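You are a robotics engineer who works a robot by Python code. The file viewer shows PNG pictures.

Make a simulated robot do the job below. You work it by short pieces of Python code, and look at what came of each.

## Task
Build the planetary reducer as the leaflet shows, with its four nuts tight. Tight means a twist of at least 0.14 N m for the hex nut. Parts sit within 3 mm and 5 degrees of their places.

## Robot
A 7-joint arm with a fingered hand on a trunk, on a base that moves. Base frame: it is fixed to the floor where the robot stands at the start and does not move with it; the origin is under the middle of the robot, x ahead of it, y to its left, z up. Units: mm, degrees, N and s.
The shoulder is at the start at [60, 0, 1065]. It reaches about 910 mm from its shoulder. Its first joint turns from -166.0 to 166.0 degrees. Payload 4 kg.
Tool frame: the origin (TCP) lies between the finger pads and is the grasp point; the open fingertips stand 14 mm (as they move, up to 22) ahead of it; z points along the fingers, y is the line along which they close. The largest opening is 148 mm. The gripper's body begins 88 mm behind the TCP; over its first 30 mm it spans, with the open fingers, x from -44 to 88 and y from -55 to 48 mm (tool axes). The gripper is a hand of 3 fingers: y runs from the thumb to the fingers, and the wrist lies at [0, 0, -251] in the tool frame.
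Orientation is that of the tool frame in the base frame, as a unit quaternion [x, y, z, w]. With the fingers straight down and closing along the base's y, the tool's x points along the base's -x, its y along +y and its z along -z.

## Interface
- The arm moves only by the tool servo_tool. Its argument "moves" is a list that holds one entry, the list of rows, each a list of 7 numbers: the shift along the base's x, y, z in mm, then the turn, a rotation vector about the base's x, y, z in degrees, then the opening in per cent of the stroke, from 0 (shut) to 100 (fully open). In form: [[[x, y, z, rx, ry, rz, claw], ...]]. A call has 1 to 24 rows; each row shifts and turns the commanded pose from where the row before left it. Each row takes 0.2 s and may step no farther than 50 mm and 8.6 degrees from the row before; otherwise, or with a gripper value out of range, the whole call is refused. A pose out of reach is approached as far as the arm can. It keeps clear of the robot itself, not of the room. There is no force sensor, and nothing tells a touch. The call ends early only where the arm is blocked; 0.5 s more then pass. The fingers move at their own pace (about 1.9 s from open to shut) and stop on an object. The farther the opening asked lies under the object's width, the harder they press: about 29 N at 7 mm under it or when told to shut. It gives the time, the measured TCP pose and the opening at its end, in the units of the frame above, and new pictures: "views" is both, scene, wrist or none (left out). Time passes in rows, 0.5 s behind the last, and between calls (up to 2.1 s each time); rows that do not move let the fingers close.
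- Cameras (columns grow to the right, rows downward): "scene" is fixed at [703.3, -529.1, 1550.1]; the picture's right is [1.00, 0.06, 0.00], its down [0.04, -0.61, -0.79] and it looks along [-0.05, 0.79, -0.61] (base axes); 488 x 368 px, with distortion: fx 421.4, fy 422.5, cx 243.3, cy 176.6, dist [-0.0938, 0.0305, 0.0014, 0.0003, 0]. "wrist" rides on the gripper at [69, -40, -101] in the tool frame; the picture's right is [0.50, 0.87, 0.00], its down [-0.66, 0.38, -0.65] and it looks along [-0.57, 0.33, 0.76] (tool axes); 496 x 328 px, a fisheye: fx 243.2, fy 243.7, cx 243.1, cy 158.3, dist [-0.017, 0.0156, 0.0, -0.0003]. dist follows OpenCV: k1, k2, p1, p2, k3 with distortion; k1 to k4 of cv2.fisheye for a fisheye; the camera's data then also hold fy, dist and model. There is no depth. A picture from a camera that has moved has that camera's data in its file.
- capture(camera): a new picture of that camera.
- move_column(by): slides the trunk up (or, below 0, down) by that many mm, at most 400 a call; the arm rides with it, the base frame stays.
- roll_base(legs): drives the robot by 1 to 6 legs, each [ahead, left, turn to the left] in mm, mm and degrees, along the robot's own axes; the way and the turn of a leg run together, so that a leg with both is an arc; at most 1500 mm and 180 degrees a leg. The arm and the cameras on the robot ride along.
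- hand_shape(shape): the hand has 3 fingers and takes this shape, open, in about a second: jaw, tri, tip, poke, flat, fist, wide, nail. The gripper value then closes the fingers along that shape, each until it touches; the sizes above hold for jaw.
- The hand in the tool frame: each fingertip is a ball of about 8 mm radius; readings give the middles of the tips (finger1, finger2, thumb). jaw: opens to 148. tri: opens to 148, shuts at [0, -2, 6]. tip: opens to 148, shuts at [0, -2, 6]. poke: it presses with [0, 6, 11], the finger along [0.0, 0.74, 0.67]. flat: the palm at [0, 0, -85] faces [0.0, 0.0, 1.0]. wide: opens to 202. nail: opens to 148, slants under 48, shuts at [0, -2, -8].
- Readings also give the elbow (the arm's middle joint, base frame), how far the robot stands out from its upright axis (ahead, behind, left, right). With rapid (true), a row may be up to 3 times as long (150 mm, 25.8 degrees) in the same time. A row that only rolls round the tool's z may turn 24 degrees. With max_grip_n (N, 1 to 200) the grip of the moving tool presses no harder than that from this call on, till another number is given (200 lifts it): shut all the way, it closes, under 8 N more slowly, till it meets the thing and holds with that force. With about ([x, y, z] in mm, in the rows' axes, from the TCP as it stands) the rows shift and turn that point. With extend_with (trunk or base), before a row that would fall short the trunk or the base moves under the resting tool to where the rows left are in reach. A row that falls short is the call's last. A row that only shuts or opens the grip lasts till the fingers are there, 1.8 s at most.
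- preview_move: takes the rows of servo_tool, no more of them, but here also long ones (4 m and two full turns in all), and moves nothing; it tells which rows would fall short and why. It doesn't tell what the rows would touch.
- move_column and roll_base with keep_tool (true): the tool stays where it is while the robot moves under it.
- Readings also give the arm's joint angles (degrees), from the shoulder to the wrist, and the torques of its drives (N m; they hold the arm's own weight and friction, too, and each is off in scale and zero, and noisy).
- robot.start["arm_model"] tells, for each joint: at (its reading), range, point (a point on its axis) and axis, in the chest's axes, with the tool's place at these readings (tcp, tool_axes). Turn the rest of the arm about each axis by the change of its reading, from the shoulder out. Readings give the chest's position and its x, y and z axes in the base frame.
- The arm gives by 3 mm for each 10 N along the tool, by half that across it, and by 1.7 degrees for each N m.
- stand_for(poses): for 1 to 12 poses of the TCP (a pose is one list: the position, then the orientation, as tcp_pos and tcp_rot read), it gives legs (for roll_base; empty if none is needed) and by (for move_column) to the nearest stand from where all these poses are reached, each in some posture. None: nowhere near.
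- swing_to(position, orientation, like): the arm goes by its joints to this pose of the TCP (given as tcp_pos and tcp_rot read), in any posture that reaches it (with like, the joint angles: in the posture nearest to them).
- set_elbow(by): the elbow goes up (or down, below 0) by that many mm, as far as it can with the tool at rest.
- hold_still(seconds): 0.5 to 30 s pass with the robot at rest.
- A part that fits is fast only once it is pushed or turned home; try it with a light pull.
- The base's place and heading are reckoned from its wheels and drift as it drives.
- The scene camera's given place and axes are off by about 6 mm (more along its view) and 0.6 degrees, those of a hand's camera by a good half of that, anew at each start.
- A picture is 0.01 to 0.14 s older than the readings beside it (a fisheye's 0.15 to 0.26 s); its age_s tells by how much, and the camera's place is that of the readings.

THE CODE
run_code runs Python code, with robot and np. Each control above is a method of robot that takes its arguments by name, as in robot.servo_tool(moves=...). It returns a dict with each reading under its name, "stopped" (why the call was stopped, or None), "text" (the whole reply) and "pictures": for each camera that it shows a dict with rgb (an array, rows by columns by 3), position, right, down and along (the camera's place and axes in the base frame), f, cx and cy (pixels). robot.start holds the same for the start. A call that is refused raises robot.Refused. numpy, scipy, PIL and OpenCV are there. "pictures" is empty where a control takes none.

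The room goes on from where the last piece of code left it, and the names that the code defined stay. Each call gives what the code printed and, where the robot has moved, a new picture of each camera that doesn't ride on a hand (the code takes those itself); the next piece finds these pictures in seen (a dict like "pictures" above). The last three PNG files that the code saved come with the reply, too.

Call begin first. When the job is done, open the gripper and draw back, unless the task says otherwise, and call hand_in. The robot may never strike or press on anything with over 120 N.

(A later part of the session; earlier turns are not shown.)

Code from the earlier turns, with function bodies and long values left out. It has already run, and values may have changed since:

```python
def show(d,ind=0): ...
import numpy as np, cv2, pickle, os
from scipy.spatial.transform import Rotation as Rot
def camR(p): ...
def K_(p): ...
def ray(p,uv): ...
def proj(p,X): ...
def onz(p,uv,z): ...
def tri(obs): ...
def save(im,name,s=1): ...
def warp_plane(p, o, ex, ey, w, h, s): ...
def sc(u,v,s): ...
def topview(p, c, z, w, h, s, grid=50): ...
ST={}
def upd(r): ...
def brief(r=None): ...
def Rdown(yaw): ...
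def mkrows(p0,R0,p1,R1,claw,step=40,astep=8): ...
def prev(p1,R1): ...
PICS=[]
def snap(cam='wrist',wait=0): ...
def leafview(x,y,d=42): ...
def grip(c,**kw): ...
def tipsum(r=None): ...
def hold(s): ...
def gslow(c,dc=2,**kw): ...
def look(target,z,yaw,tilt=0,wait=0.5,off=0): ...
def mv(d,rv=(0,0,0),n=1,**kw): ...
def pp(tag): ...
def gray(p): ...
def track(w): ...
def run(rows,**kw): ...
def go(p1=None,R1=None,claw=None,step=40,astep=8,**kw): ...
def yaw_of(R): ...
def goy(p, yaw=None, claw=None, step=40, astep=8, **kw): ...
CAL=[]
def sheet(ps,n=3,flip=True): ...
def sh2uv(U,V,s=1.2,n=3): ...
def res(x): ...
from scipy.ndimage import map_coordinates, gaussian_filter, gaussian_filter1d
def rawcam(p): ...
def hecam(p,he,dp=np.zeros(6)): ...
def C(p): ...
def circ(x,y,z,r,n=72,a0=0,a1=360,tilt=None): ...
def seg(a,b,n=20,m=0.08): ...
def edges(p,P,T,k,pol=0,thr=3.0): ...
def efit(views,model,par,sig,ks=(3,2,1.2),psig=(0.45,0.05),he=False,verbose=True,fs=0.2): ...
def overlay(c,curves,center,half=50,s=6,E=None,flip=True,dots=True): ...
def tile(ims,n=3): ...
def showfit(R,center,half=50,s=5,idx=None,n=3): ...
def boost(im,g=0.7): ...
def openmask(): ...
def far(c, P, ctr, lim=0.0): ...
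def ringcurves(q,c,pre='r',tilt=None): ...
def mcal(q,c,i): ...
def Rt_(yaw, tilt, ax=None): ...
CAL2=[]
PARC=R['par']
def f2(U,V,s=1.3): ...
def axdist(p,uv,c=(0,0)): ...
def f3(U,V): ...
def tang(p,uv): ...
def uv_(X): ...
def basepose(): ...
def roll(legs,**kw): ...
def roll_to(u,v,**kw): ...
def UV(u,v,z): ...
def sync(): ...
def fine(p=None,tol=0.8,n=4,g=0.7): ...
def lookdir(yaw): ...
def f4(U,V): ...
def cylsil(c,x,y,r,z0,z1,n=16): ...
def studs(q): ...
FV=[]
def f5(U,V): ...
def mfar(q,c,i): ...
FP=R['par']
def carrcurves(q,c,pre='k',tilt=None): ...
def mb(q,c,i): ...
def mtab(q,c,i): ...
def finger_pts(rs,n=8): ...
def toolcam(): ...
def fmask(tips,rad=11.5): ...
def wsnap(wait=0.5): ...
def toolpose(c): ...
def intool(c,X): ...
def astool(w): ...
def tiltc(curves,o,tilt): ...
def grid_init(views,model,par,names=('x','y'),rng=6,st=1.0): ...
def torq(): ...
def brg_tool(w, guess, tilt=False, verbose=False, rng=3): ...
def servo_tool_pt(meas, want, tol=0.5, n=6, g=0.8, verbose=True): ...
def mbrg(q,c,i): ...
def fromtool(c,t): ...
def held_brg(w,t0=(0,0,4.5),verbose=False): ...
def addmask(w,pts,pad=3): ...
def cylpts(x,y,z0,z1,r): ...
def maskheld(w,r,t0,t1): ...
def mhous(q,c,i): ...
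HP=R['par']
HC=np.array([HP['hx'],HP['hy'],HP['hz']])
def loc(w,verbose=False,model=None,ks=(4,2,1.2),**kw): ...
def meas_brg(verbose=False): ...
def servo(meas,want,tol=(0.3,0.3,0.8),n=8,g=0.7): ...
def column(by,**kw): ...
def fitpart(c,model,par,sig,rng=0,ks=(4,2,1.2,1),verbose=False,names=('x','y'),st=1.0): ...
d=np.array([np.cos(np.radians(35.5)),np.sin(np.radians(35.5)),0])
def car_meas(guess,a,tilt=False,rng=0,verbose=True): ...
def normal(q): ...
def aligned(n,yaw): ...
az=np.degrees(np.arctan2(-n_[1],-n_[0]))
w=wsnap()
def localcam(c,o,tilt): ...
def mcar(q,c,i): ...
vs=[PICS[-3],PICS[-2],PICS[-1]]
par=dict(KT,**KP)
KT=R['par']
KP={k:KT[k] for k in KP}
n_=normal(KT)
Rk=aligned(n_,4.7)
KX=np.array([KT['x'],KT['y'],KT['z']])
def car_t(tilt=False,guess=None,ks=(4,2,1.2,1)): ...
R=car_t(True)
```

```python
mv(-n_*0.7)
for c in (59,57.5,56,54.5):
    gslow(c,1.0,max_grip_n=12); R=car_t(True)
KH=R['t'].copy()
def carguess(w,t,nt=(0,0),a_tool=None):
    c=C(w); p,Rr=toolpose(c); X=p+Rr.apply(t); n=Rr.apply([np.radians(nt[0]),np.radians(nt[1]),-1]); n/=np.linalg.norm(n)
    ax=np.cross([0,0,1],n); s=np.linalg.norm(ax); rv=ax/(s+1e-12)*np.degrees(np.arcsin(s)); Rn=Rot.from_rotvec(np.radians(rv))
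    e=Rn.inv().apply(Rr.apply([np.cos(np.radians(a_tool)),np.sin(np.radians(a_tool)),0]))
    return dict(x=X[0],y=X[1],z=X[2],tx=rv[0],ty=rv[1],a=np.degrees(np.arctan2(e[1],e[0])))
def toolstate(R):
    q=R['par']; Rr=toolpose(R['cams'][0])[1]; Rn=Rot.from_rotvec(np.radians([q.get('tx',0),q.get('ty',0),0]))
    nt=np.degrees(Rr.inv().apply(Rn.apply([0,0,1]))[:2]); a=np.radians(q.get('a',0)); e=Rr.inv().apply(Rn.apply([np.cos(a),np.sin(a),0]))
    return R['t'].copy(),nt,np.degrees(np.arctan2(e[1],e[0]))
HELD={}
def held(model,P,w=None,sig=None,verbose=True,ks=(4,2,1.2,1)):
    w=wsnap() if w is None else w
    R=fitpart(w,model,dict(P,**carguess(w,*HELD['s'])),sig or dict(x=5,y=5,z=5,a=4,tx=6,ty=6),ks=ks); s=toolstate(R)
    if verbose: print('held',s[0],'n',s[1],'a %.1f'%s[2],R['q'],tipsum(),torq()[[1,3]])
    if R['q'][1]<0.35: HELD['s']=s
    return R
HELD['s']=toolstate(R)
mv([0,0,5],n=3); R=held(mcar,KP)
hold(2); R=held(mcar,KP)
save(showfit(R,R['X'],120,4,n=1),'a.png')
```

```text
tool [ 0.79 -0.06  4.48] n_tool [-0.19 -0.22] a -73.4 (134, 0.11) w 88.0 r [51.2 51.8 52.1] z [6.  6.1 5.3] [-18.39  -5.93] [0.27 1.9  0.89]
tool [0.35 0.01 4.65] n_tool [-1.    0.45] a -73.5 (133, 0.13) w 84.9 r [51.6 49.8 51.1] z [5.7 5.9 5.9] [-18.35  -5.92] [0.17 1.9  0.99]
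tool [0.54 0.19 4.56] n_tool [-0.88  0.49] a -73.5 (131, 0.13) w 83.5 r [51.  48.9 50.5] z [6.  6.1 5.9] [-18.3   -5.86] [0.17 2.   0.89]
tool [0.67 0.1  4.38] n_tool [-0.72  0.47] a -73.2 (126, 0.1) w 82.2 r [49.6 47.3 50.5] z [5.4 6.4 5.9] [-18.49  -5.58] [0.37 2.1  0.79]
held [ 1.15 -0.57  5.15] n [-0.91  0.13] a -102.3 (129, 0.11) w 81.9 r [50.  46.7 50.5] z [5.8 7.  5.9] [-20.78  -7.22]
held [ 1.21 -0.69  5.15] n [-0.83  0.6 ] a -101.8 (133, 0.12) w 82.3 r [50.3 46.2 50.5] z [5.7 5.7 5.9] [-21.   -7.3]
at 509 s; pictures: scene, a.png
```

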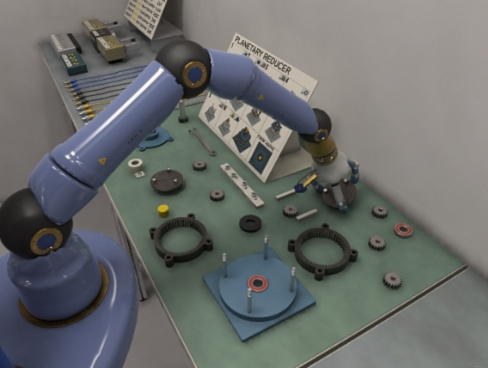

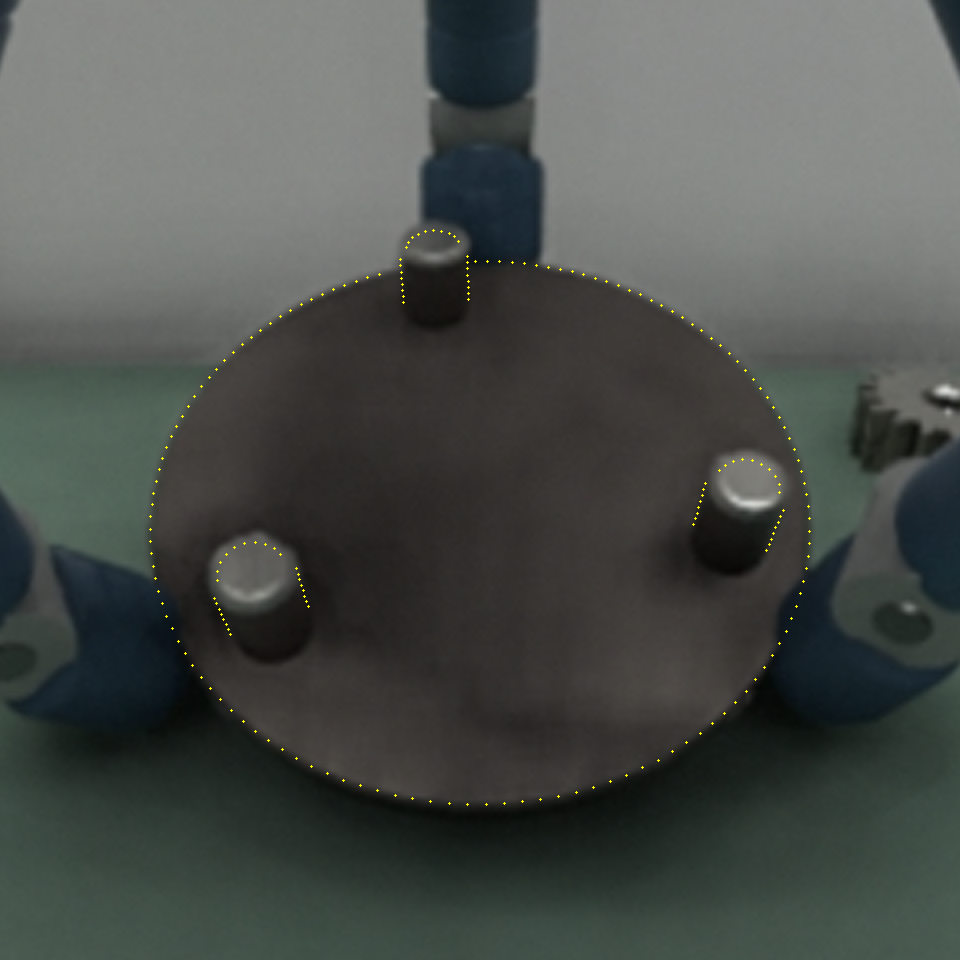

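```python
p0=ST['cp'].copy()
go(p0-12*d+[0,0,14],step=4); R=held(mcar,KP)
go(p0-30*d+[0,0,22],Rdown(3.9),step=4,astep=3); ST['yaw']=3.9; R=held(mcar,KP); brief()
if R['q'][1]<0.35 and abs(R['t'][2]-5)<1.5:
    goy(p0-50*d+[0,0,125],step=12); R=held(mcar,KP)
    goy([HC[0],HC[1],1000],step=20); fine(); R=held(mcar,KP); brief()
save(R['cams'][0]['rgb'][::-1,::-1],'a.png',2)
```

```text
held [ 1.04 -0.63  5.24] n [-0.73  0.6 ] a -101.8 (133, 0.12) w 82.1 r [49.6 47.2 50.5] z [5.7 5.6 5.9] [-20.19  -7.22]
held [ 0.61 -0.43  5.78] n [-1.29  0.52] a -100.0 (128, 0.15) w 82.1 r [49.4 47.8 50.5] z [6.  5.5 5.9] [-22.65  -7.11]
t 513.5 p [860.5, 290.8, 903.5] q [-0.035, 0.999, 0.001, 0.002] w 82.1 J [39.9, 65.3, -18.4, 44.3, 17.5, 72.1, -64.8] stop None
held [ 0.56 -0.41  6.15] n [-1.27  0.55] a -102.0 (123, 0.11) w 82.1 r [50.1 47.8 50.5] z [6.4 5.5 5.9] [-21.1   -7.39]
held [ 0.48 -0.4   6.46] n [-1.57  0.62] a -102.1 (128, 0.1) w 82.1 r [50.1 47.8 50.5] z [6.4 5.5 5.9] [-9.76 -6.32]
t 522.1 p [693.8, 6.2, 999.2] q [-0.034, 0.999, 0.002, -0.001] w 82.1 J [44.9, 10.9, -25.6, 121.0, 6.5, 49.4, -85.8] stop None
at 522 s; pictures: scene, a.png
```

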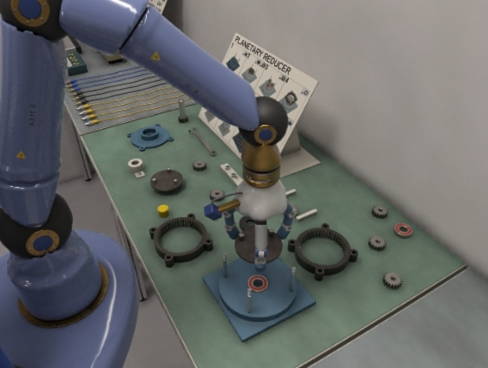

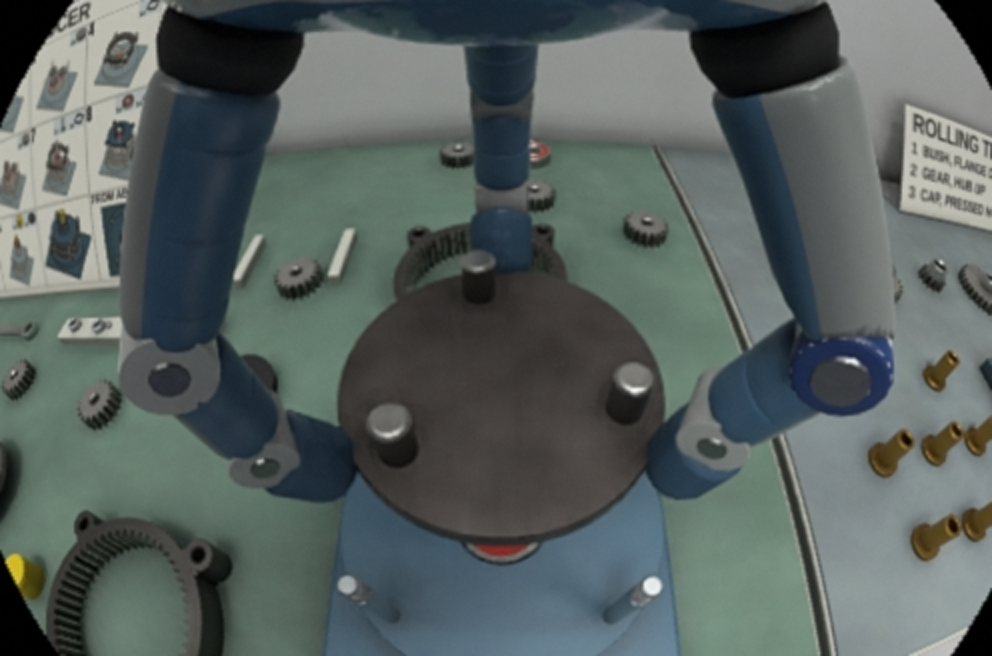

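```python
def meas_part(model,P,mask_r,t0,t1,wait=0,verbose=True,sig=None,**kw):
    w=wsnap(wait); c=loc(maskheld(w,mask_r,t0,t1),**kw); c['mask']=w['mask']
    R=held(model,P,w=c,verbose=False,sig=sig); q=R['par']; e=R['X']-HC
    if verbose: print('t%.1f part'%ST['r']['clock'],e,'tilt %.1f %.1f a %.1f'%(q['tx'],q['ty'],q.get('a',0)),'tool',R['t'],R['q'],'loc',c['nfit'][0],round(c['nfit'][1],2),'T',torq()[[1,3]],'lag',ST['p']-ST['cp'])
    return R
def level(R,g=1.0):
    q=R['par']; return -g*np.array([q['tx'],q['ty'],0])
q=R['par']; rv=level(R,0.9); print(rv)
mv([0,0,-50],rv,n=2)
R=meas_part(mcar,KP,45,-7,11,pocket=0)
for i,zt in enumerate((30,25.0,24.5,24.5)):
    e=R['X']-HC-21*normal(R['par'])*[1,1,0]
    if i>=2 and np.hypot(e[0],e[1])<0.35: break
    dz=zt-e[2]; mv([-e[0]*0.8,-e[1]*0.8,dz],n=max(1,int(abs(dz)/12)))
    R=meas_part(mcar,KP,45,-7,11,pocket=0)
print(R['X']-HC-21*normal(R['par']))
save(R['cams'][0]['rgb'][::-1,::-1],'a.png',2)
```

```text
[ 0.44 -1.5  -0.  ]
t523.1 part [ 0.18 -1.63 63.  ] tilt -0.6 0.1 a -74.5 tool [ 0.27 -0.4   6.7 ] (130, 0.14) loc 137 0.16 T [-11.09  -5.61] lag [-1.08 -1.53 -0.9 ]
t524.0 part [ 0.78  0.79 31.13] tilt -0.8 0.2 a -74.6 tool [ 0.19 -0.35  6.99] (130, 0.13) loc 210 0.18 T [-11.45  -4.97] lag [ 1.03 -2.3  -0.9 ]
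t524.8 part [ 0.78 -0.15 24.22] tilt -0.8 0.2 a -74.3 tool [ 0.23 -0.39  6.87] (128, 0.11) loc 208 0.18 T [-11.93  -4.9 ] lag [ 0.49 -0.58 -0.27]
t525.3 part [ 0.71 -0.16 24.09] tilt -0.9 0.1 a -74.4 tool [ 0.26 -0.4   6.79] (131, 0.13) loc 208 0.18 T [-11.76  -4.79] lag [-0.44 -0.65 -0.24]
t525.9 part [-1.29  0.81 24.44] tilt -0.8 0.2 a -74.0 tool [ 0.32 -0.41  6.94] (128, 0.12) loc 208 0.15 T [-11.32  -5.01] lag [ 0.48  0.56 -0.75]
[-1.38  0.51  3.44]
at 526 s; pictures: scene, a.png
```

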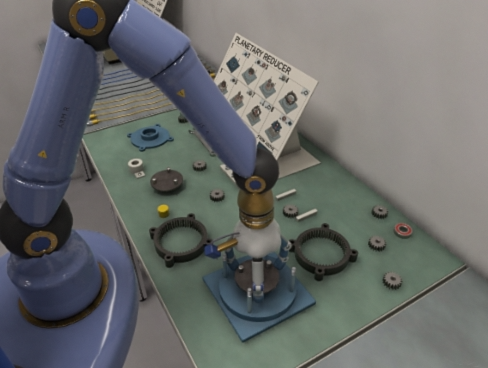

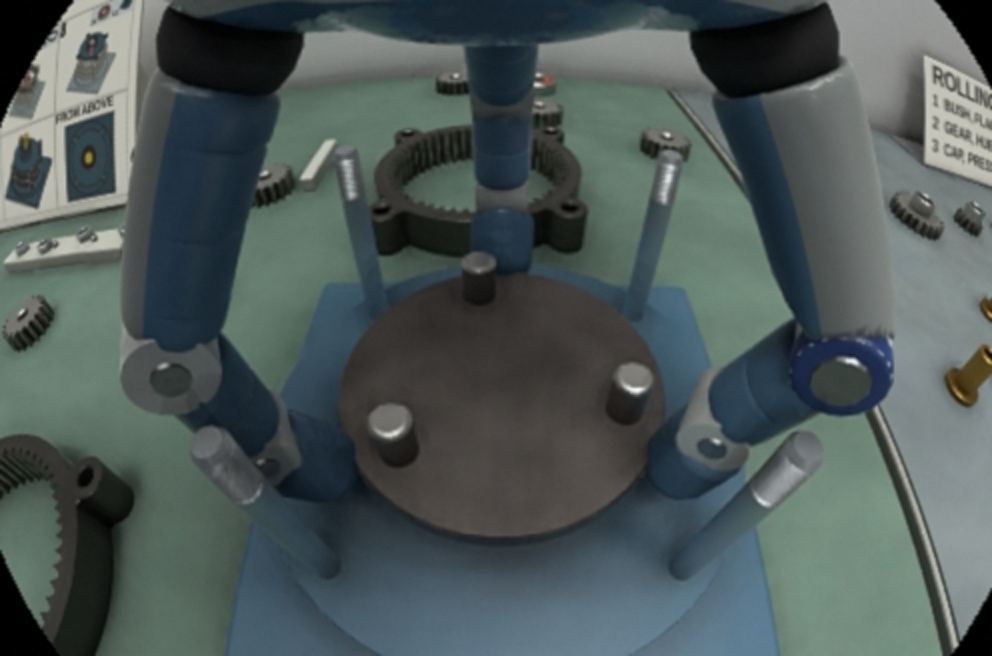

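```python
for i in range(7):
    e=R['X']-HC-21*normal(R['par'])*[1,1,0]; lag=ST['p'][2]-ST['cp'][2]
    if e[2]<11 or lag>2.5: break
    off=np.hypot(e[0],e[1]); dz=-1.5 if (off>0.8 and e[2]>21) else (-3 if e[2]>19 else -4)
    mv([-e[0]*0.55,-e[1]*0.55,dz],n=1 if dz>-3.5 else 2)
    R=meas_part(mcar,KP,45,-7,11,pocket=0)
save(R['cams'][0]['rgb'][::-1,::-1],'a.png',2)
```

```text
t526.6 part [-0.45 -0.29 25.02] tilt -1.8 0.7 a -74.7 tool [-1.25 -0.52  7.7 ] (54, 0.45) loc 210 0.14 T [-9.92 -5.81] lag [-1.27 -2.76  1.45]
t527.3 part [-1.08 -1.4  24.7 ] tilt -0.3 1.7 a -73.5 tool [ 0.79 -1.34  5.46] (59, 0.39) loc 214 0.17 T [-10.06  -3.72] lag [ 1.43 -0.08  0.15]
t527.9 part [ 0.24 -0.58 17.63] tilt 8.7 -10.3 a -66.1 tool [ 0.47 -2.47 11.24] (77, 0.26) loc 213 0.17 T [-10.35  -4.01] lag [ 0.    0.8  -1.15]
t528.7 part [ 1.48 -0.74  7.76] tilt 4.8 -9.8 a -63.8 tool [-1.42 -2.22 17.71] (86, 0.24) loc 218 0.16 T [-10.23  -4.03] lag [-0.41 -0.48 -0.75]
at 529 s; pictures: scene, a.png
```

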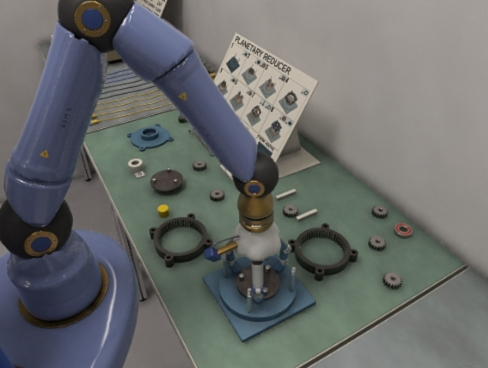

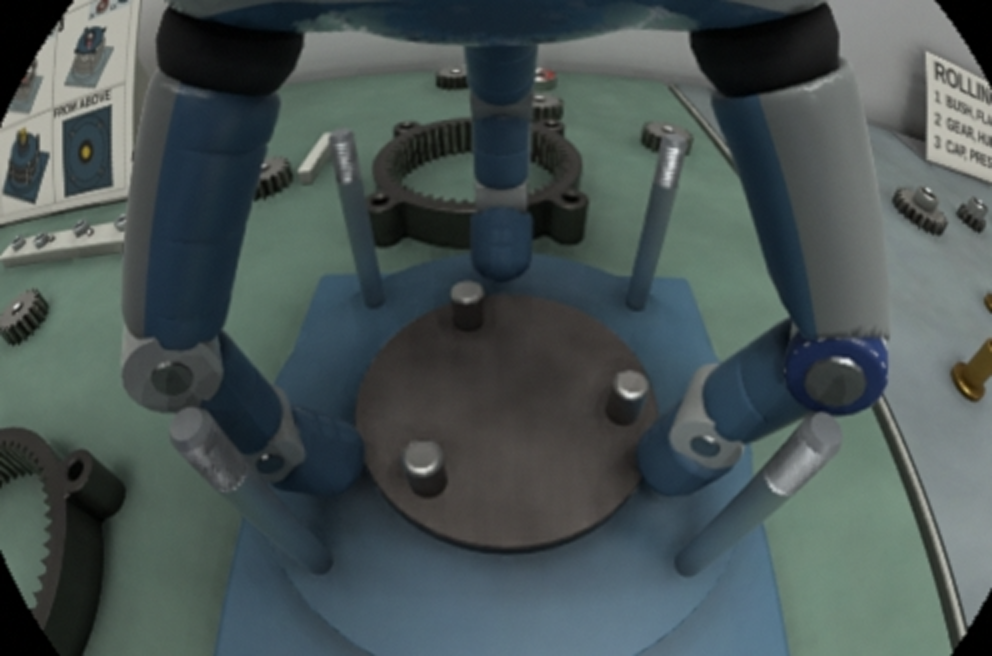

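```python
mv([0,0,20],n=3); go(None,Rdown(3.9))
def fit_free(c,model,par,sig,names,rng,st,ks=(4,2,1.2,1)):
    R=fitpart(c,model,par,sig,rng=rng,names=names,st=st,ks=ks); q=R['par']
    print('part',R['X']-HC,'tilt %.1f %.1f a %.1f'%(q.get('tx',0),q.get('ty',0),q.get('a',0)),R['q']); return R
w=wsnap(); c=loc(addmask(w,cylpts(HC[0],HC[1],HC[2],HC[2]+20,45)),pocket=0); c['mask']=w['mask']
R=fit_free(c,mcar,dict(KP,x=HC[0],y=HC[1],z=HC[2]+7,a=-63,tx=0,ty=0),dict(x=5,y=5,z=5,a=4,tx=6,ty=6),('z','a'),(5,6),(1,2))
save(showfit(R,R['X'],110,4,n=1),'a.png')
```

```text
part [ 1.24 -0.2   7.52] tilt -1.1 0.6 a -63.6 (149, 0.24)
at 531 s; pictures: scene, a.png
```

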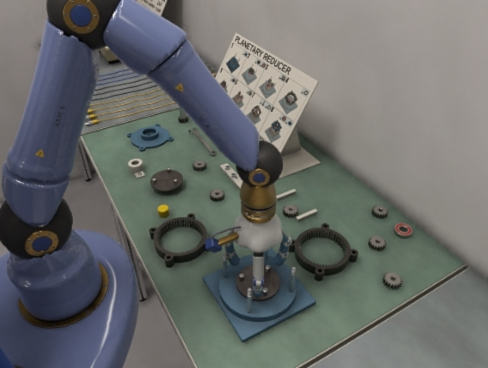

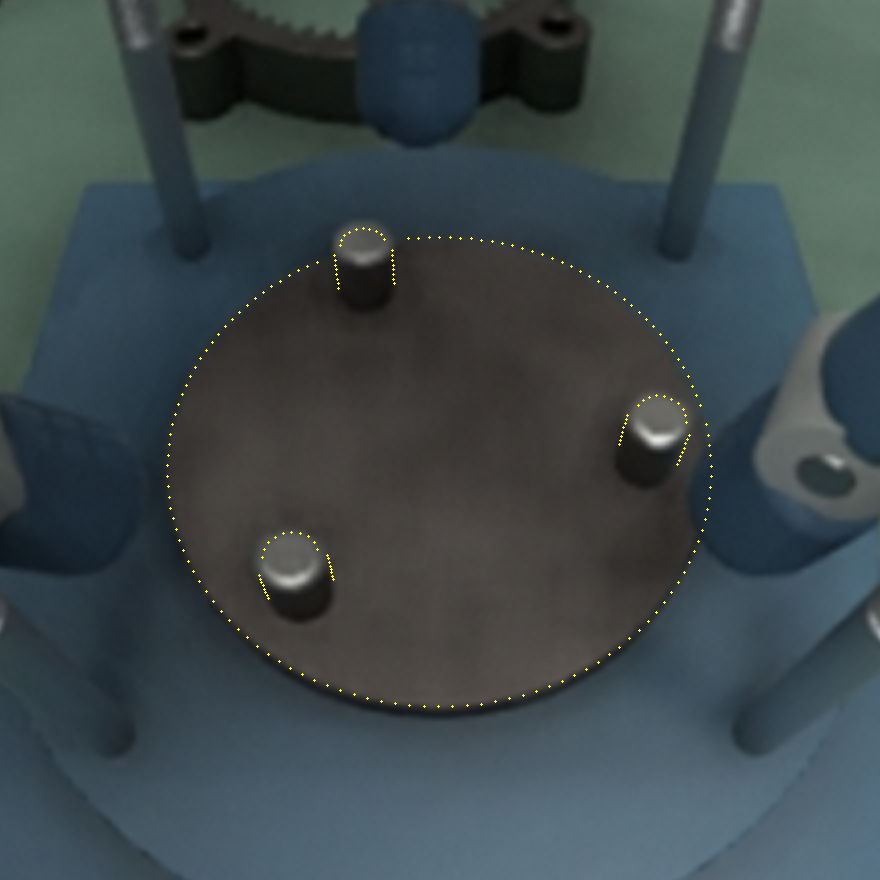

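```python
goy([HC[0],HC[1],935],step=10); gslow(4,8,max_grip_n=30); 
goy([HC[0],HC[1],908],step=8); fine()
for z in (903,900,897):
    go([HC[0],HC[1],z],step=1.5); print(z,ST['p'],torq()[[1,3]])
goy([HC[0],HC[1],975],step=20); gslow(100,15)
CV=[]
for y in (3.9,-86.1,-176.1):
    goy(None,y); w=wsnap(); c=loc(addmask(w,cylpts(HC[0],HC[1],HC[2],HC[2]+20,45)),pocket=0); c['mask']=w['mask']; CV.append(c); print(c['dp'],c['nfit'],ST['r']['joint angles'])
par=dict(R['par'])
R=efit(CV,mcar,par,dict(x=3,y=3,z=3,a=3,tx=3,ty=3,kr=1,Rp=1,hp=2,rp=1,rp2=1),ks=(3,1.5,1),psig=None); print(np.array([R['par'][k] for k in 'xyz'])-HC); K1=R['par']
save(showfit(R,HC+[0,0,10],70,4.5,n=3),'a.png')
```

```text
903 [693.8   5.6 902.9] [-10.48  -3.65]
900 [693.8   5.9 902.4] [-7.49 -2.89]
  off by [-0.48  0.27  7.2 ]
897 [692.8   6.2 904.2] [-5.16 -2.44]
[ 1.11 -0.24  0.48  0.07 -0.02  0.03] (248, 0.1328992458925936) [44.7, 13.9, -26.0, 122.8, 8.8, 45.0, -87.9]
[-0.18 -0.19  0.67  0.09 -0.09 -0.02] (260, 0.12265645833892842) [28.4, 16.8, -44.6, 123.0, 16.4, 45.9, -4.8]
[-0.46 -0.65 -0.06 -0.11 -0.01 -0.05] (259, 0.0995997497995059) [13.5, 24.5, -64.2, 123.0, 29.4, 49.8, 72.8]
x=693.70(0.03) y=5.50(0.03) z=887.53(0.10) a=-63.72(0.08) tx=-0.67(0.15) ty=-0.25(0.15) kr=43.15(0.03) Rp=32.89(0.04) hp=13.44(0.35) rp=3.60(0.10) rp2=5.21(0.04)
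 n/med: 195/0.19 205/0.20 208/0.17
[ 0.42 -0.43  8.56]
at 552 s; pictures: scene, a.png
```

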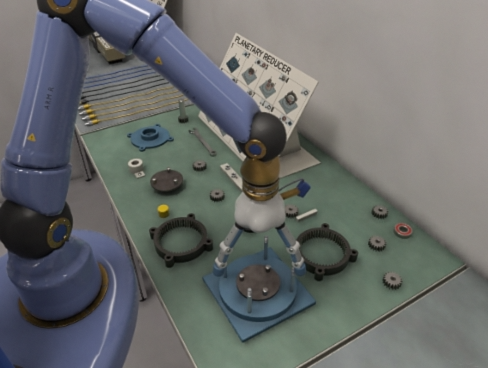

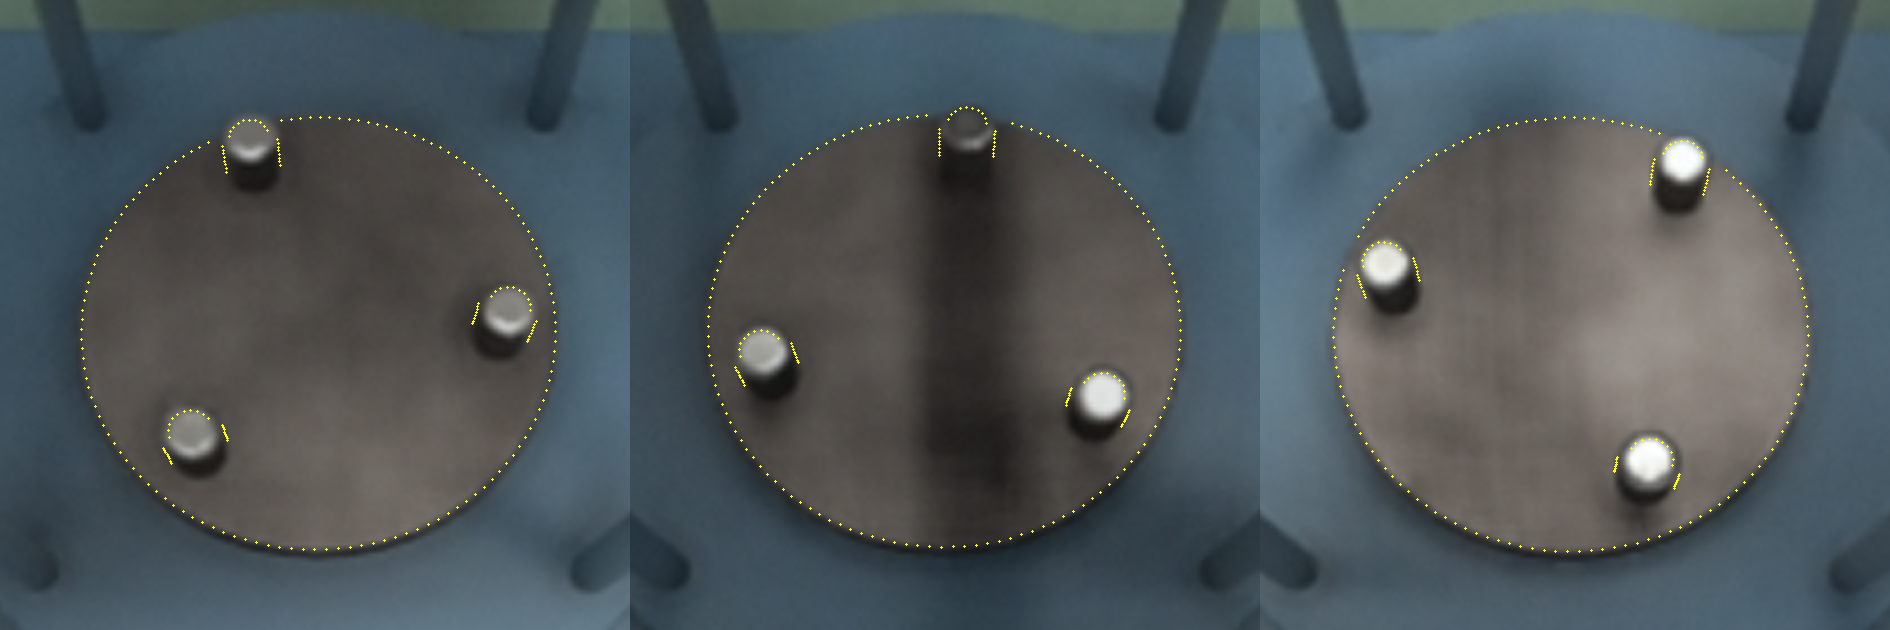

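```python
goy(None,-86.1); goy([HC[0],HC[1],1010],3.9)
G1=np.array([585.1-10.8,293.6+3.3,862.3])
goy([G1[0],G1[1],990],3.9,claw=40); goy([G1[0],G1[1],895],3.9,step=25); fine()
GV=[wsnap()]
goy([G1[0],G1[1],890],-86.1); GV.append(wsnap())
goy([G1[0],G1[1],890],63.9); GV.append(wsnap()); brief()
save(tile([warp_plane(C(w),G1,[0,-1,0],[-1,0,0],56,56,11) for w in GV]),'a.png')
save(tile([overlay(C(w),[],G1-[0,0,4],44,7) for w in GV]),'b.png')
```

```text
t 571.6 p [574.4, 296.0, 891.3] q [-0.53, 0.848, 0.001, 0.0] w 59.3 J [24.9, 33.2, 1.6, 108.4, -1.4, 38.3, -94.1] stop None
at 572 s; pictures: scene, a.png, b.png
```

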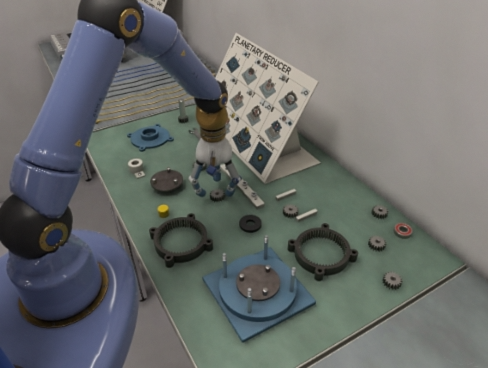

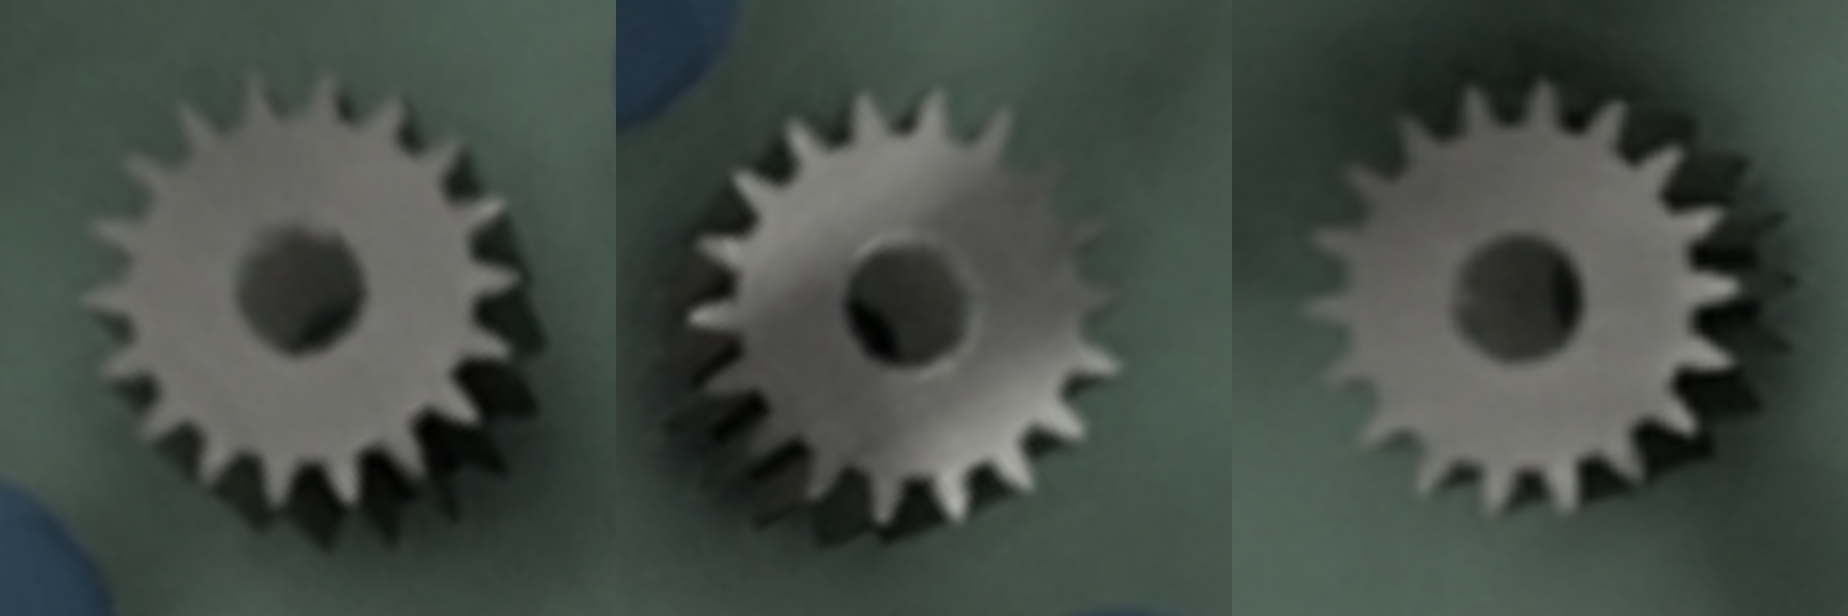

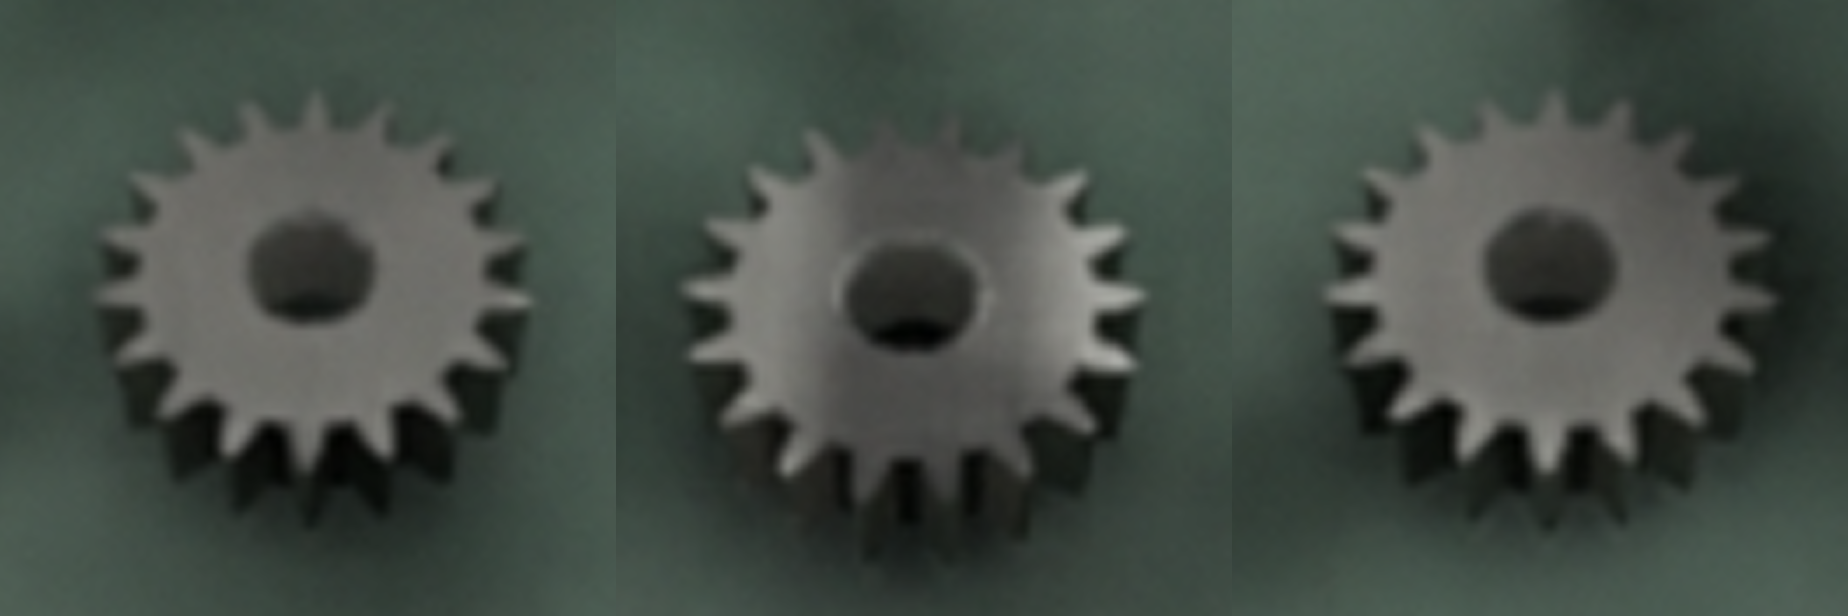

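```python
def gearcurves(q,N,r0,r1,rr,pol=0):
    Ps=[];Ts=[]
    t=np.linspace(0,1,4); r=r0+(r1-r0)*t; hw=q['w0']+(q['w1']-q['w0'])*t
    d=np.array([r1-r0,q['w1']-q['w0']]); d=d/np.linalg.norm(d)
    aa=np.radians(180/N+np.array([-1.5,1.5])*18/N)
    P=np.vstack([np.c_[r,-hw],np.c_[r,hw],np.c_[rr*np.cos(aa),rr*np.sin(aa)]])
    T=np.vstack([np.tile([d[0],-d[1]],(4,1)),np.tile([-d[0],-d[1]],(4,1)),np.c_[-np.sin(aa),np.cos(aa)]])
    a=np.radians(q['a']+360/N*np.arange(N)); c,s=np.cos(a)[:,None],np.sin(a)[:,None]
    f=lambda A: np.stack([(c*A[:,0]-s*A[:,1]).ravel(),(s*A[:,0]+c*A[:,1]).ravel(),np.zeros(N*len(A))],1)
    return (f(P),f(T),pol)
GPOL=-np.array([0.75,0.1,0.5])
def mgear(q,c,i):
    out=[gearcurves(q,18,16.6,18.8,q['rr'],GPOL),circ(0,0,0,q['rh'],30)]
    return tiltc(out,[q['x'],q['y'],q['z']],(q.get('tx',0),q.get('ty',0)))
GP=dict(w0=1.35,w1=0.8,rr=15.5,rh=5.7)
par=grid_init(GV,mgear,dict(GP,x=G1[0]+1,y=G1[1]+0.5,z=862.3,a=10),names=('x','y','a'),rng=(2,2,9),st=(1,1,2)); print(par)
R=efit(GV,mgear,par,dict(x=3,y=3,z=3,a=4,w0=1,w1=1,rr=1,rh=1),ks=(2,1.5,1)); print(R['dp']); GP={k:R['par'][k] for k in GP}; G1P=R['par']
save(showfit(R,G1-[0,0,4],44,7,n=3),'a.png')
def clearance(p,yaw,r,cyls):
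    # cyls: (x,y,radius,ztop); smallest gap between the fingers and them
    P=finger_pts([r,r,r],8).reshape(-1,3); P=Rdown(yaw).apply(P)+p; best=[]
    for x,y,rc,zt in cyls:
        dr=np.maximum(np.hypot(P[:,0]-x,P[:,1]-y)-rc,0); dz=np.maximum(P[:,2]-zt,0)
        best.append(np.min(np.hypot(dr,dz))-10.5)
    return min(best)
STUDS=[(x,y,4,HC[2]+HP['hs']) for x,y in studs(HP)]
def pinxy(th,k,ctr=None):
    ctr=HC[:2] if ctr is None else ctr
    return ctr+33*np.array([np.cos(np.radians(th+120*k)),np.sin(np.radians(th+120*k))])
th=K1['a']
for k in range(3):
    oth=[tuple(pinxy(th,j))+(20,HC[2]+21) for j in range(3) if j!=k]
    print(k,th+120*k,[(y,round(min(clearance(np.r_[pinxy(th,k),HC[2]+25],y,r,STUDS+oth) for r in (25,30)))) for y in range(0,120,8)])
```

```text
{'w0': 1.35, 'w1': 0.8, 'rr': 15.5, 'rh': 5.7, 'x': np.float64(575.3000000000001), 'y': np.float64(298.40000000000003), 'z': 862.3, 'a': np.float64(13.0)}
x=575.16(0.30) y=298.01(0.29) z=862.58(0.58) a=13.02(0.06) w0=1.42(0.03) w1=0.85(0.03) rr=15.69(0.07) rh=5.73(0.04)
 n/med: 210/0.11 208/0.13 210/0.12
[[-0.57  0.6  -0.13  0.02  0.02  0.01]
 [ 0.59 -0.2   0.31 -0.01 -0.02  0.01]
 [-0.02 -0.38 -0.18 -0.01  0.01 -0.  ]]
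0 -63.72083685132535 [(0, -4), (8, -3), (16, -1), (24, 2), (32, 1), (40, -2), (48, -4), (56, -5), (64, -4), (72, -6), (80, -10), (88, -10), (96, -4), (104, -10), (112, -10)]
1 56.27916314867465 [(0, -4), (8, -3), (16, -1), (24, 2), (32, 1), (40, -2), (48, -8), (56, -7), (64, -10), (72, -10), (80, -6), (88, -1), (96, -1), (104, -3), (112, -4)]
2 176.27916314867466 [(0, -7), (8, -10), (16, -10), (24, -7), (32, -2), (40, -2), (48, -4), (56, -5), (64, -4), (72, -2), (80, 1), (88, 3), (96, -1), (104, -3), (112, -4)]
at 572 s; pictures: a.png
```

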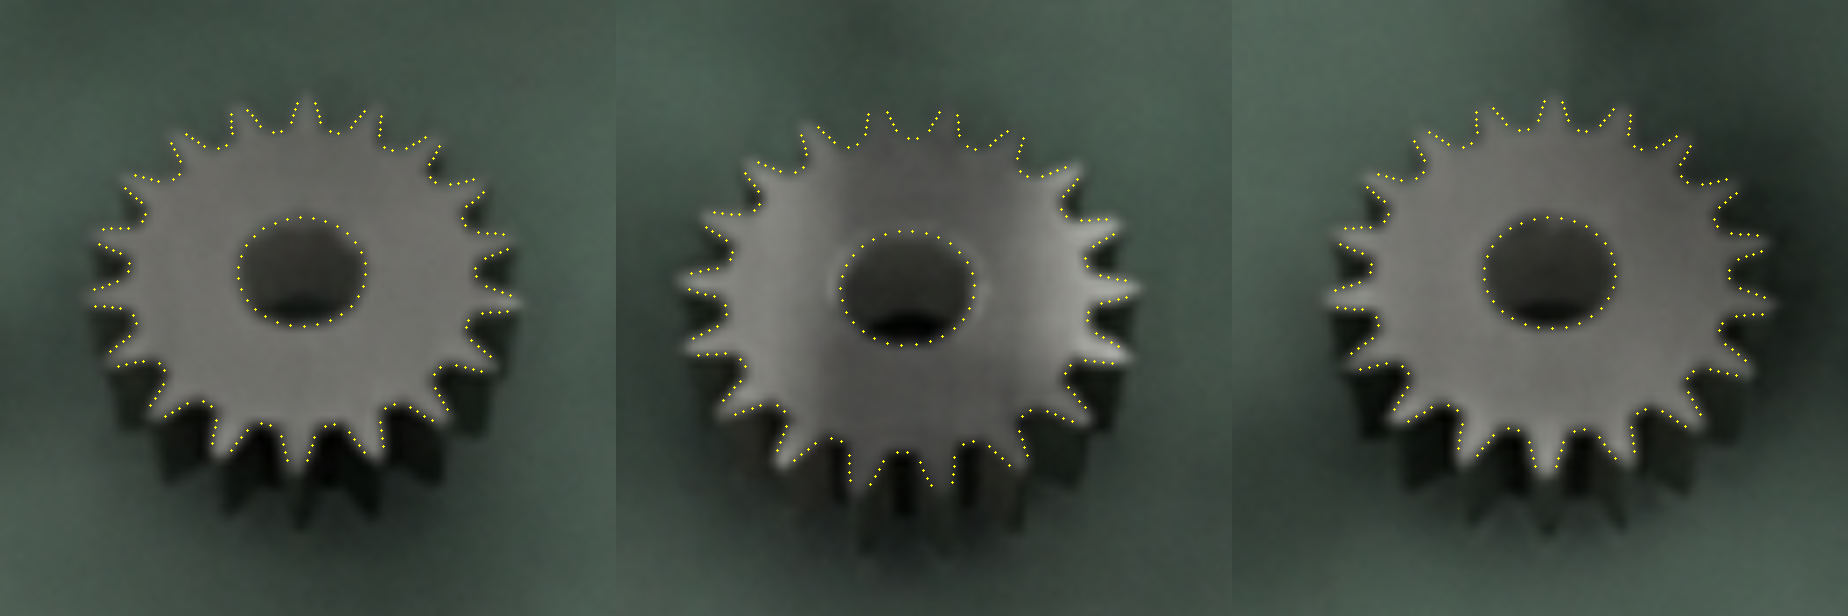

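```python
def polar(c,x,y,z,r,n=1440):
    P,_=circ(x,y,z,r,n); uv=proj(c,P).astype(np.float32)[None]
    v=cv2.remap(c['rgb'].astype(np.float32),uv[...,0],uv[...,1],cv2.INTER_CUBIC)[0]; u=uv[0]
    ok=(u[:,0]>2)&(u[:,0]<493)&(u[:,1]>2)&(u[:,1]<325)
    if c.get('mask') is not None: ok&=~c['mask'][np.clip(u[:,1].astype(int),0,327),np.clip(u[:,0].astype(int),0,495)]
    return v,ok
def tphase(c,x,y,z,r,N,scan=False):
    v,ok=polar(c,x,y,z,r); s=v@np.array([1.0,-0.3,0.3]); s=(s-gaussian_filter1d(s,1440/N*0.6,mode='wrap'))*ok; a=np.arange(1440)*2*np.pi/1440
    if scan: return np.argmax([abs((s*np.exp(1j*n*a)).sum()) for n in range(10,70)])+10
    f=(s*np.exp(1j*N*a)).sum(); return np.degrees(np.angle(f))/N%(360/N),abs(f)/max(ok.sum(),1)
def mring(q,c,i):
    qq=dict(q,rx=0,ry=0,rz=0,ra=q['a'],dl=0); out=ringcurves(qq,c)
    if q.get('teeth',1): out.append(gearcurves(dict(a=q['a']+q['g'],w0=q['w0'],w1=q['w1']),51,52.4,50.2,q['rr']))
    return tiltc(out,[q['x'],q['y'],q['z']],(q.get('tx',0),q.get('ty',0)))
RP=dict(Rr=60.7,Rl=68.0,rh=4.8,rl=9.1,w0=1.7,w1=0.9,rr=53.4)
for name,vs,q in (('A',[CAL[1],CAL[3],CAL[4],CAL2[0],CAL2[2],CAL2[3]],PARC),('B',FV,FP)):
    par=dict(RP,x=q['rx'],y=q['ry'],z=q['rz'],a=q['ra'],teeth=0,g=0)
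    R=efit(vs,mring,par,dict(x=2,y=2,z=2,a=2),ks=(2,1.2)); q=R['par']
    ph=[(tphase(c,q['x'],q['y'],q['z'],51.8,51,True),)+tphase(c,q['x'],q['y'],q['z'],51.8,51) for c in R['cams']]
    print(name,[(n,round((p-q['a'])%(360/51),2),round(m,1)) for n,p,m in ph])
    g=np.degrees(np.angle(sum(m*np.exp(1j*np.radians(p-q['a'])*51) for n,p,m in ph)))/51
    R=efit(vs,mring,dict(q,teeth=1,g=g),dict(x=2,y=2,z=2,a=2,g=1,w0=1,w1=1,rr=1,Rr=1,Rl=1,rh=1,rl=1),ks=(1.2,1)); globals()['RING'+name]=R['par']
    if name=='B': save(showfit(R,[q['x'],q['y'],q['z']],95,5,idx=(0,4),n=2),'a.png')
```

```text
x=519.14(0.20) y=129.31(0.20) z=872.00(0.20) a=77.96(0.03)
 n/med: 90/0.16 240/0.16 201/0.14 189/0.20 188/0.25 228/0.13
A [(np.int64(51), np.float64(4.5), np.float64(14.2)), (np.int64(51), np.float64(4.48), np.float64(5.2)), (np.int64(51), np.float64(4.4), np.float64(10.2)), (np.int64(51), np.float64(4.5), np.float64(15.8)), (np.int64(51), np.float64(4.46), np.float64(13.3)), (np.int64(51), np.float64(4.46), np.float64(5.8))]
x=519.13(0.21) y=129.12(0.24) z=871.80(0.46) a=77.94(0.03) g=-2.59(0.03) w0=1.88(0.04) w1=0.97(0.05) rr=53.21(0.12) Rr=60.76(0.13) Rl=68.18(0.15) rh=4.79(0.04) rl=9.11(0.05)
 n/med: 329/0.14 728/0.15 707/0.14 701/0.14 572/0.18 721/0.14
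x=830.99(0.21) y=119.95(0.21) z=872.05(0.22) a=80.46(0.04)
 n/med: 168/0.26 73/0.23 82/0.33 185/0.22 178/0.17
B [(np.int64(51), np.float64(2.71), np.float64(10.3)), (np.int64(51), np.float64(2.62), np.float64(11.3)), (np.int64(51), np.float64(2.49), np.float64(9.0)), (np.int64(51), np.float64(2.74), np.float64(9.4)), (np.int64(51), np.float64(2.64), np.float64(5.8))]
x=831.19(0.21) y=120.00(0.21) z=872.54(0.38) a=80.46(0.04) g=2.67(0.03) w0=2.00(0.05) w1=0.82(0.05) rr=53.09(0.11) Rr=60.44(0.13) Rl=67.90(0.15) rh=4.96(0.03) rl=9.13(0.05)
 n/med: 564/0.16 263/0.12 290/0.14 549/0.13 481/0.15
at 572 s; pictures: a.png
```

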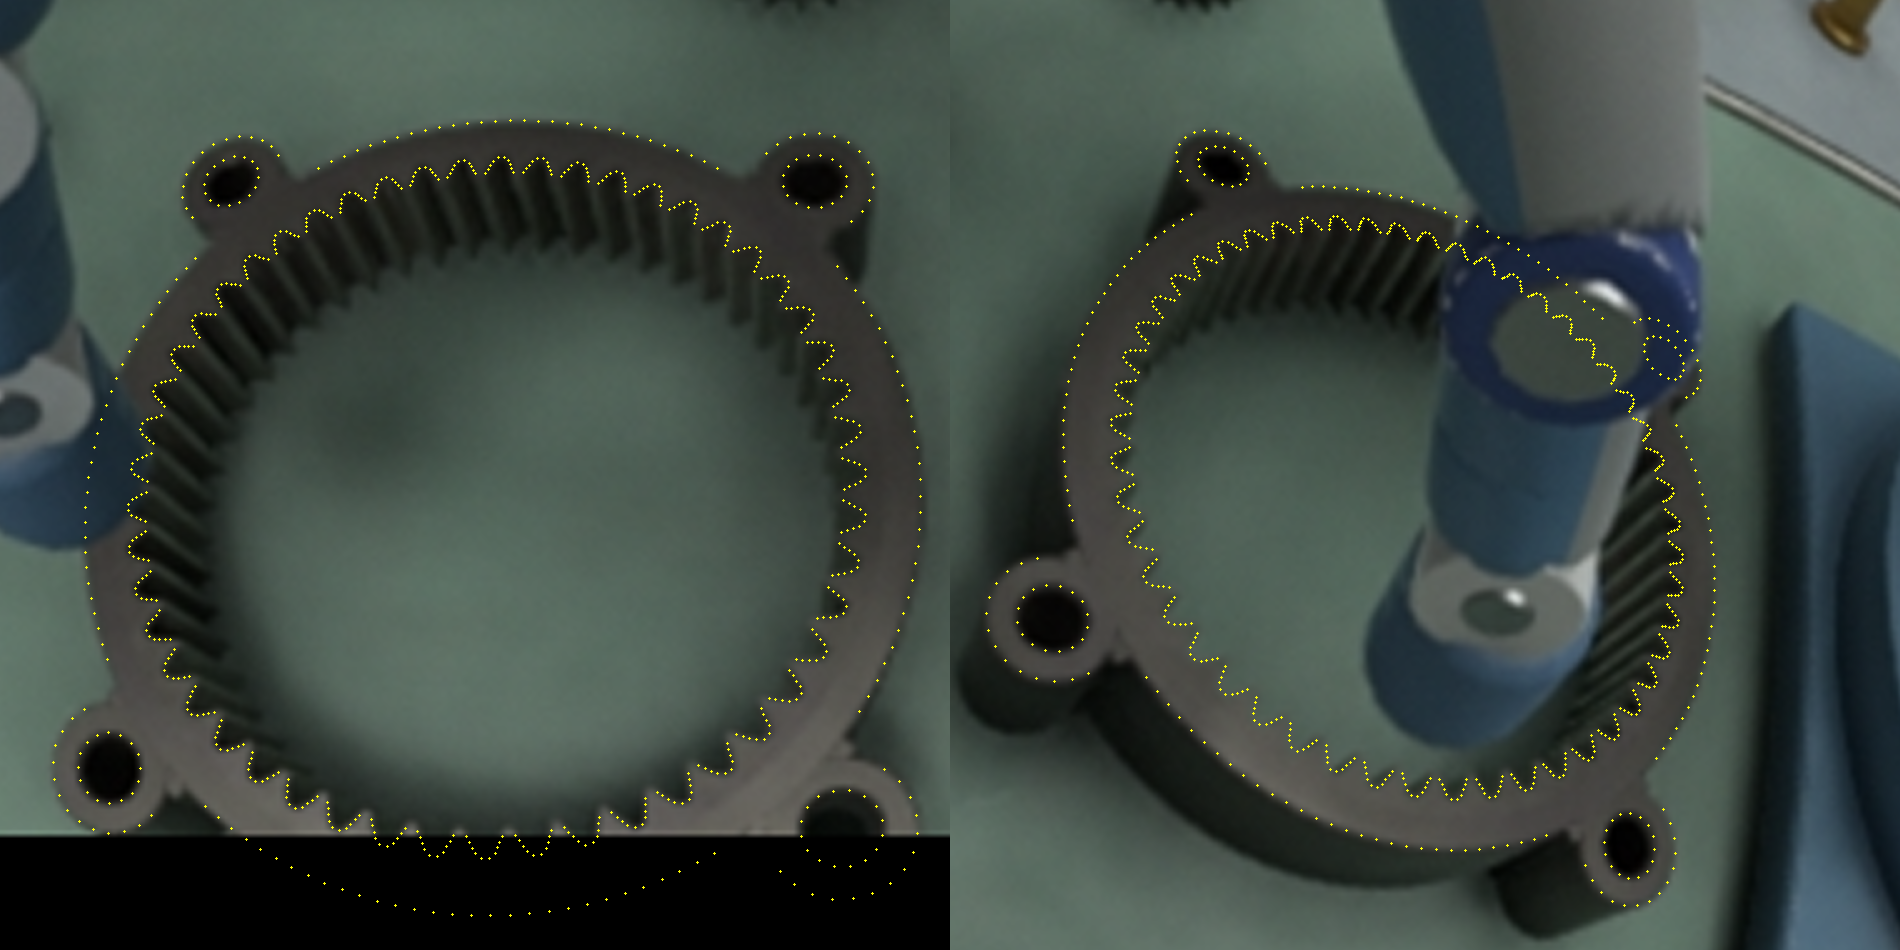

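```python
RP={k:(RINGA[k]+RINGB[k])/2 for k in RP}
def visible(c,P,cyls,m=1.5):
    o=np.array(c['position']); D=o-P; ok=np.ones(len(P),bool)
    for x,y,r,z0,z1 in cyls:
        t0=np.clip((z0-P[:,2])/D[:,2],0,1); t1=np.clip((z1-P[:,2])/D[:,2],0,1)
        E=P[:,:2]-[x,y]; ts=-(E*D[:,:2]).sum(1)/(D[:,:2]**2).sum(1); ts=np.clip(ts,t0,t1)
        ok&=~((t1>t0+1e-6)&(np.linalg.norm(E+ts[:,None]*D[:,:2],axis=1)<r+m))
    return ok
def occl(curves,c,cyls):
    out=[]
    for cv in curves:
        keep=visible(c,cv[0],cyls)
        if len(cv)>3 and cv[3] is not None: keep=keep&cv[3]
        out.append((cv[0],cv[1],cv[2] if len(cv)>2 else 0,keep))
    return out
def gear_on_table(g,a=None,rng=2):
    w=wsnap(); par=dict(GP,x=g[0],y=g[1],z=g[2],a=10 if a is None else a)
    if a is None: R=fitpart(w,mgear,par,dict(x=5,y=5,z=3,a=4),rng=(rng,rng,9),names=('x','y','a'),st=(1,1,2),ks=(2,1.5,1))
    else: R=fitpart(w,mgear,par,dict(x=5,y=5,z=3,a=4),rng=rng,ks=(2,1.5,1))
    print('  gear',R['X'],'a %.1f'%R['par']['a'],'tool',R['t'],R['q'],torq()[[1,3]]); return R
def pick_gear(g,a,yaw0,opening=33,force=8):
    yaw=yaw0+((a-yaw0+10)%20-10)
    goy([g[0],g[1],g[2]+22],yaw,claw=opening,step=15); R=gear_on_table(g,a); g=R['X']
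    mv(ST['cR'].apply(R['t']-[0,0,9]),n=3)
    servo_tool_pt(lambda:gear_on_table(g,a)['t'],[0,0,3.4],tol=np.array([0.9,0.9,0.6]),n=4,verbose=False)
    gslow(27,2,max_grip_n=force); gslow(21,1.2); 
    R=gear_on_table(g,a); print(tipsum()); HELD['s']=toolstate(R)
    mv([0,0,8],n=3); R=held(mgear,GP,ks=(2,1.5,1)); return R
R=pick_gear(np.array([G1P['x'],G1P['y'],G1P['z']]),G1P['a'],33)
save(showfit(R,R['X'],80,6,n=1),'a.png')
```

```text
gear [574.81 298.64 862.81] a 13.1 tool [-1.85  1.61 22.54] (192, 0.1) [-14.38  -4.53]
  gear [575.31 298.58 863.03] a 13.2 tool [0.25 0.05 9.58] (200, 0.12) [-14.34  -4.68]
  gear [574.16 298.79 861.53] a 13.1 tool [ 0.31 -0.01  3.9 ] (183, 0.1) [-14.36  -4.62]
  gear [574.26 299.37 861.33] a 12.7 tool [-0.43  0.19  3.95] (101, 0.12) [-14.66  -4.84]
w 35.7 r [25.8 24.3 24.9] z [5.6 5.3 5.6]
held [-0.47  0.55  4.19] n [ 0.7  -0.14] a -159.9 (102, 0.11) w 35.7 r [24.8 24.9 25.1] z [6.4 5.2 5. ] [-14.62  -4.84]
at 581 s; pictures: scene, a.png
```

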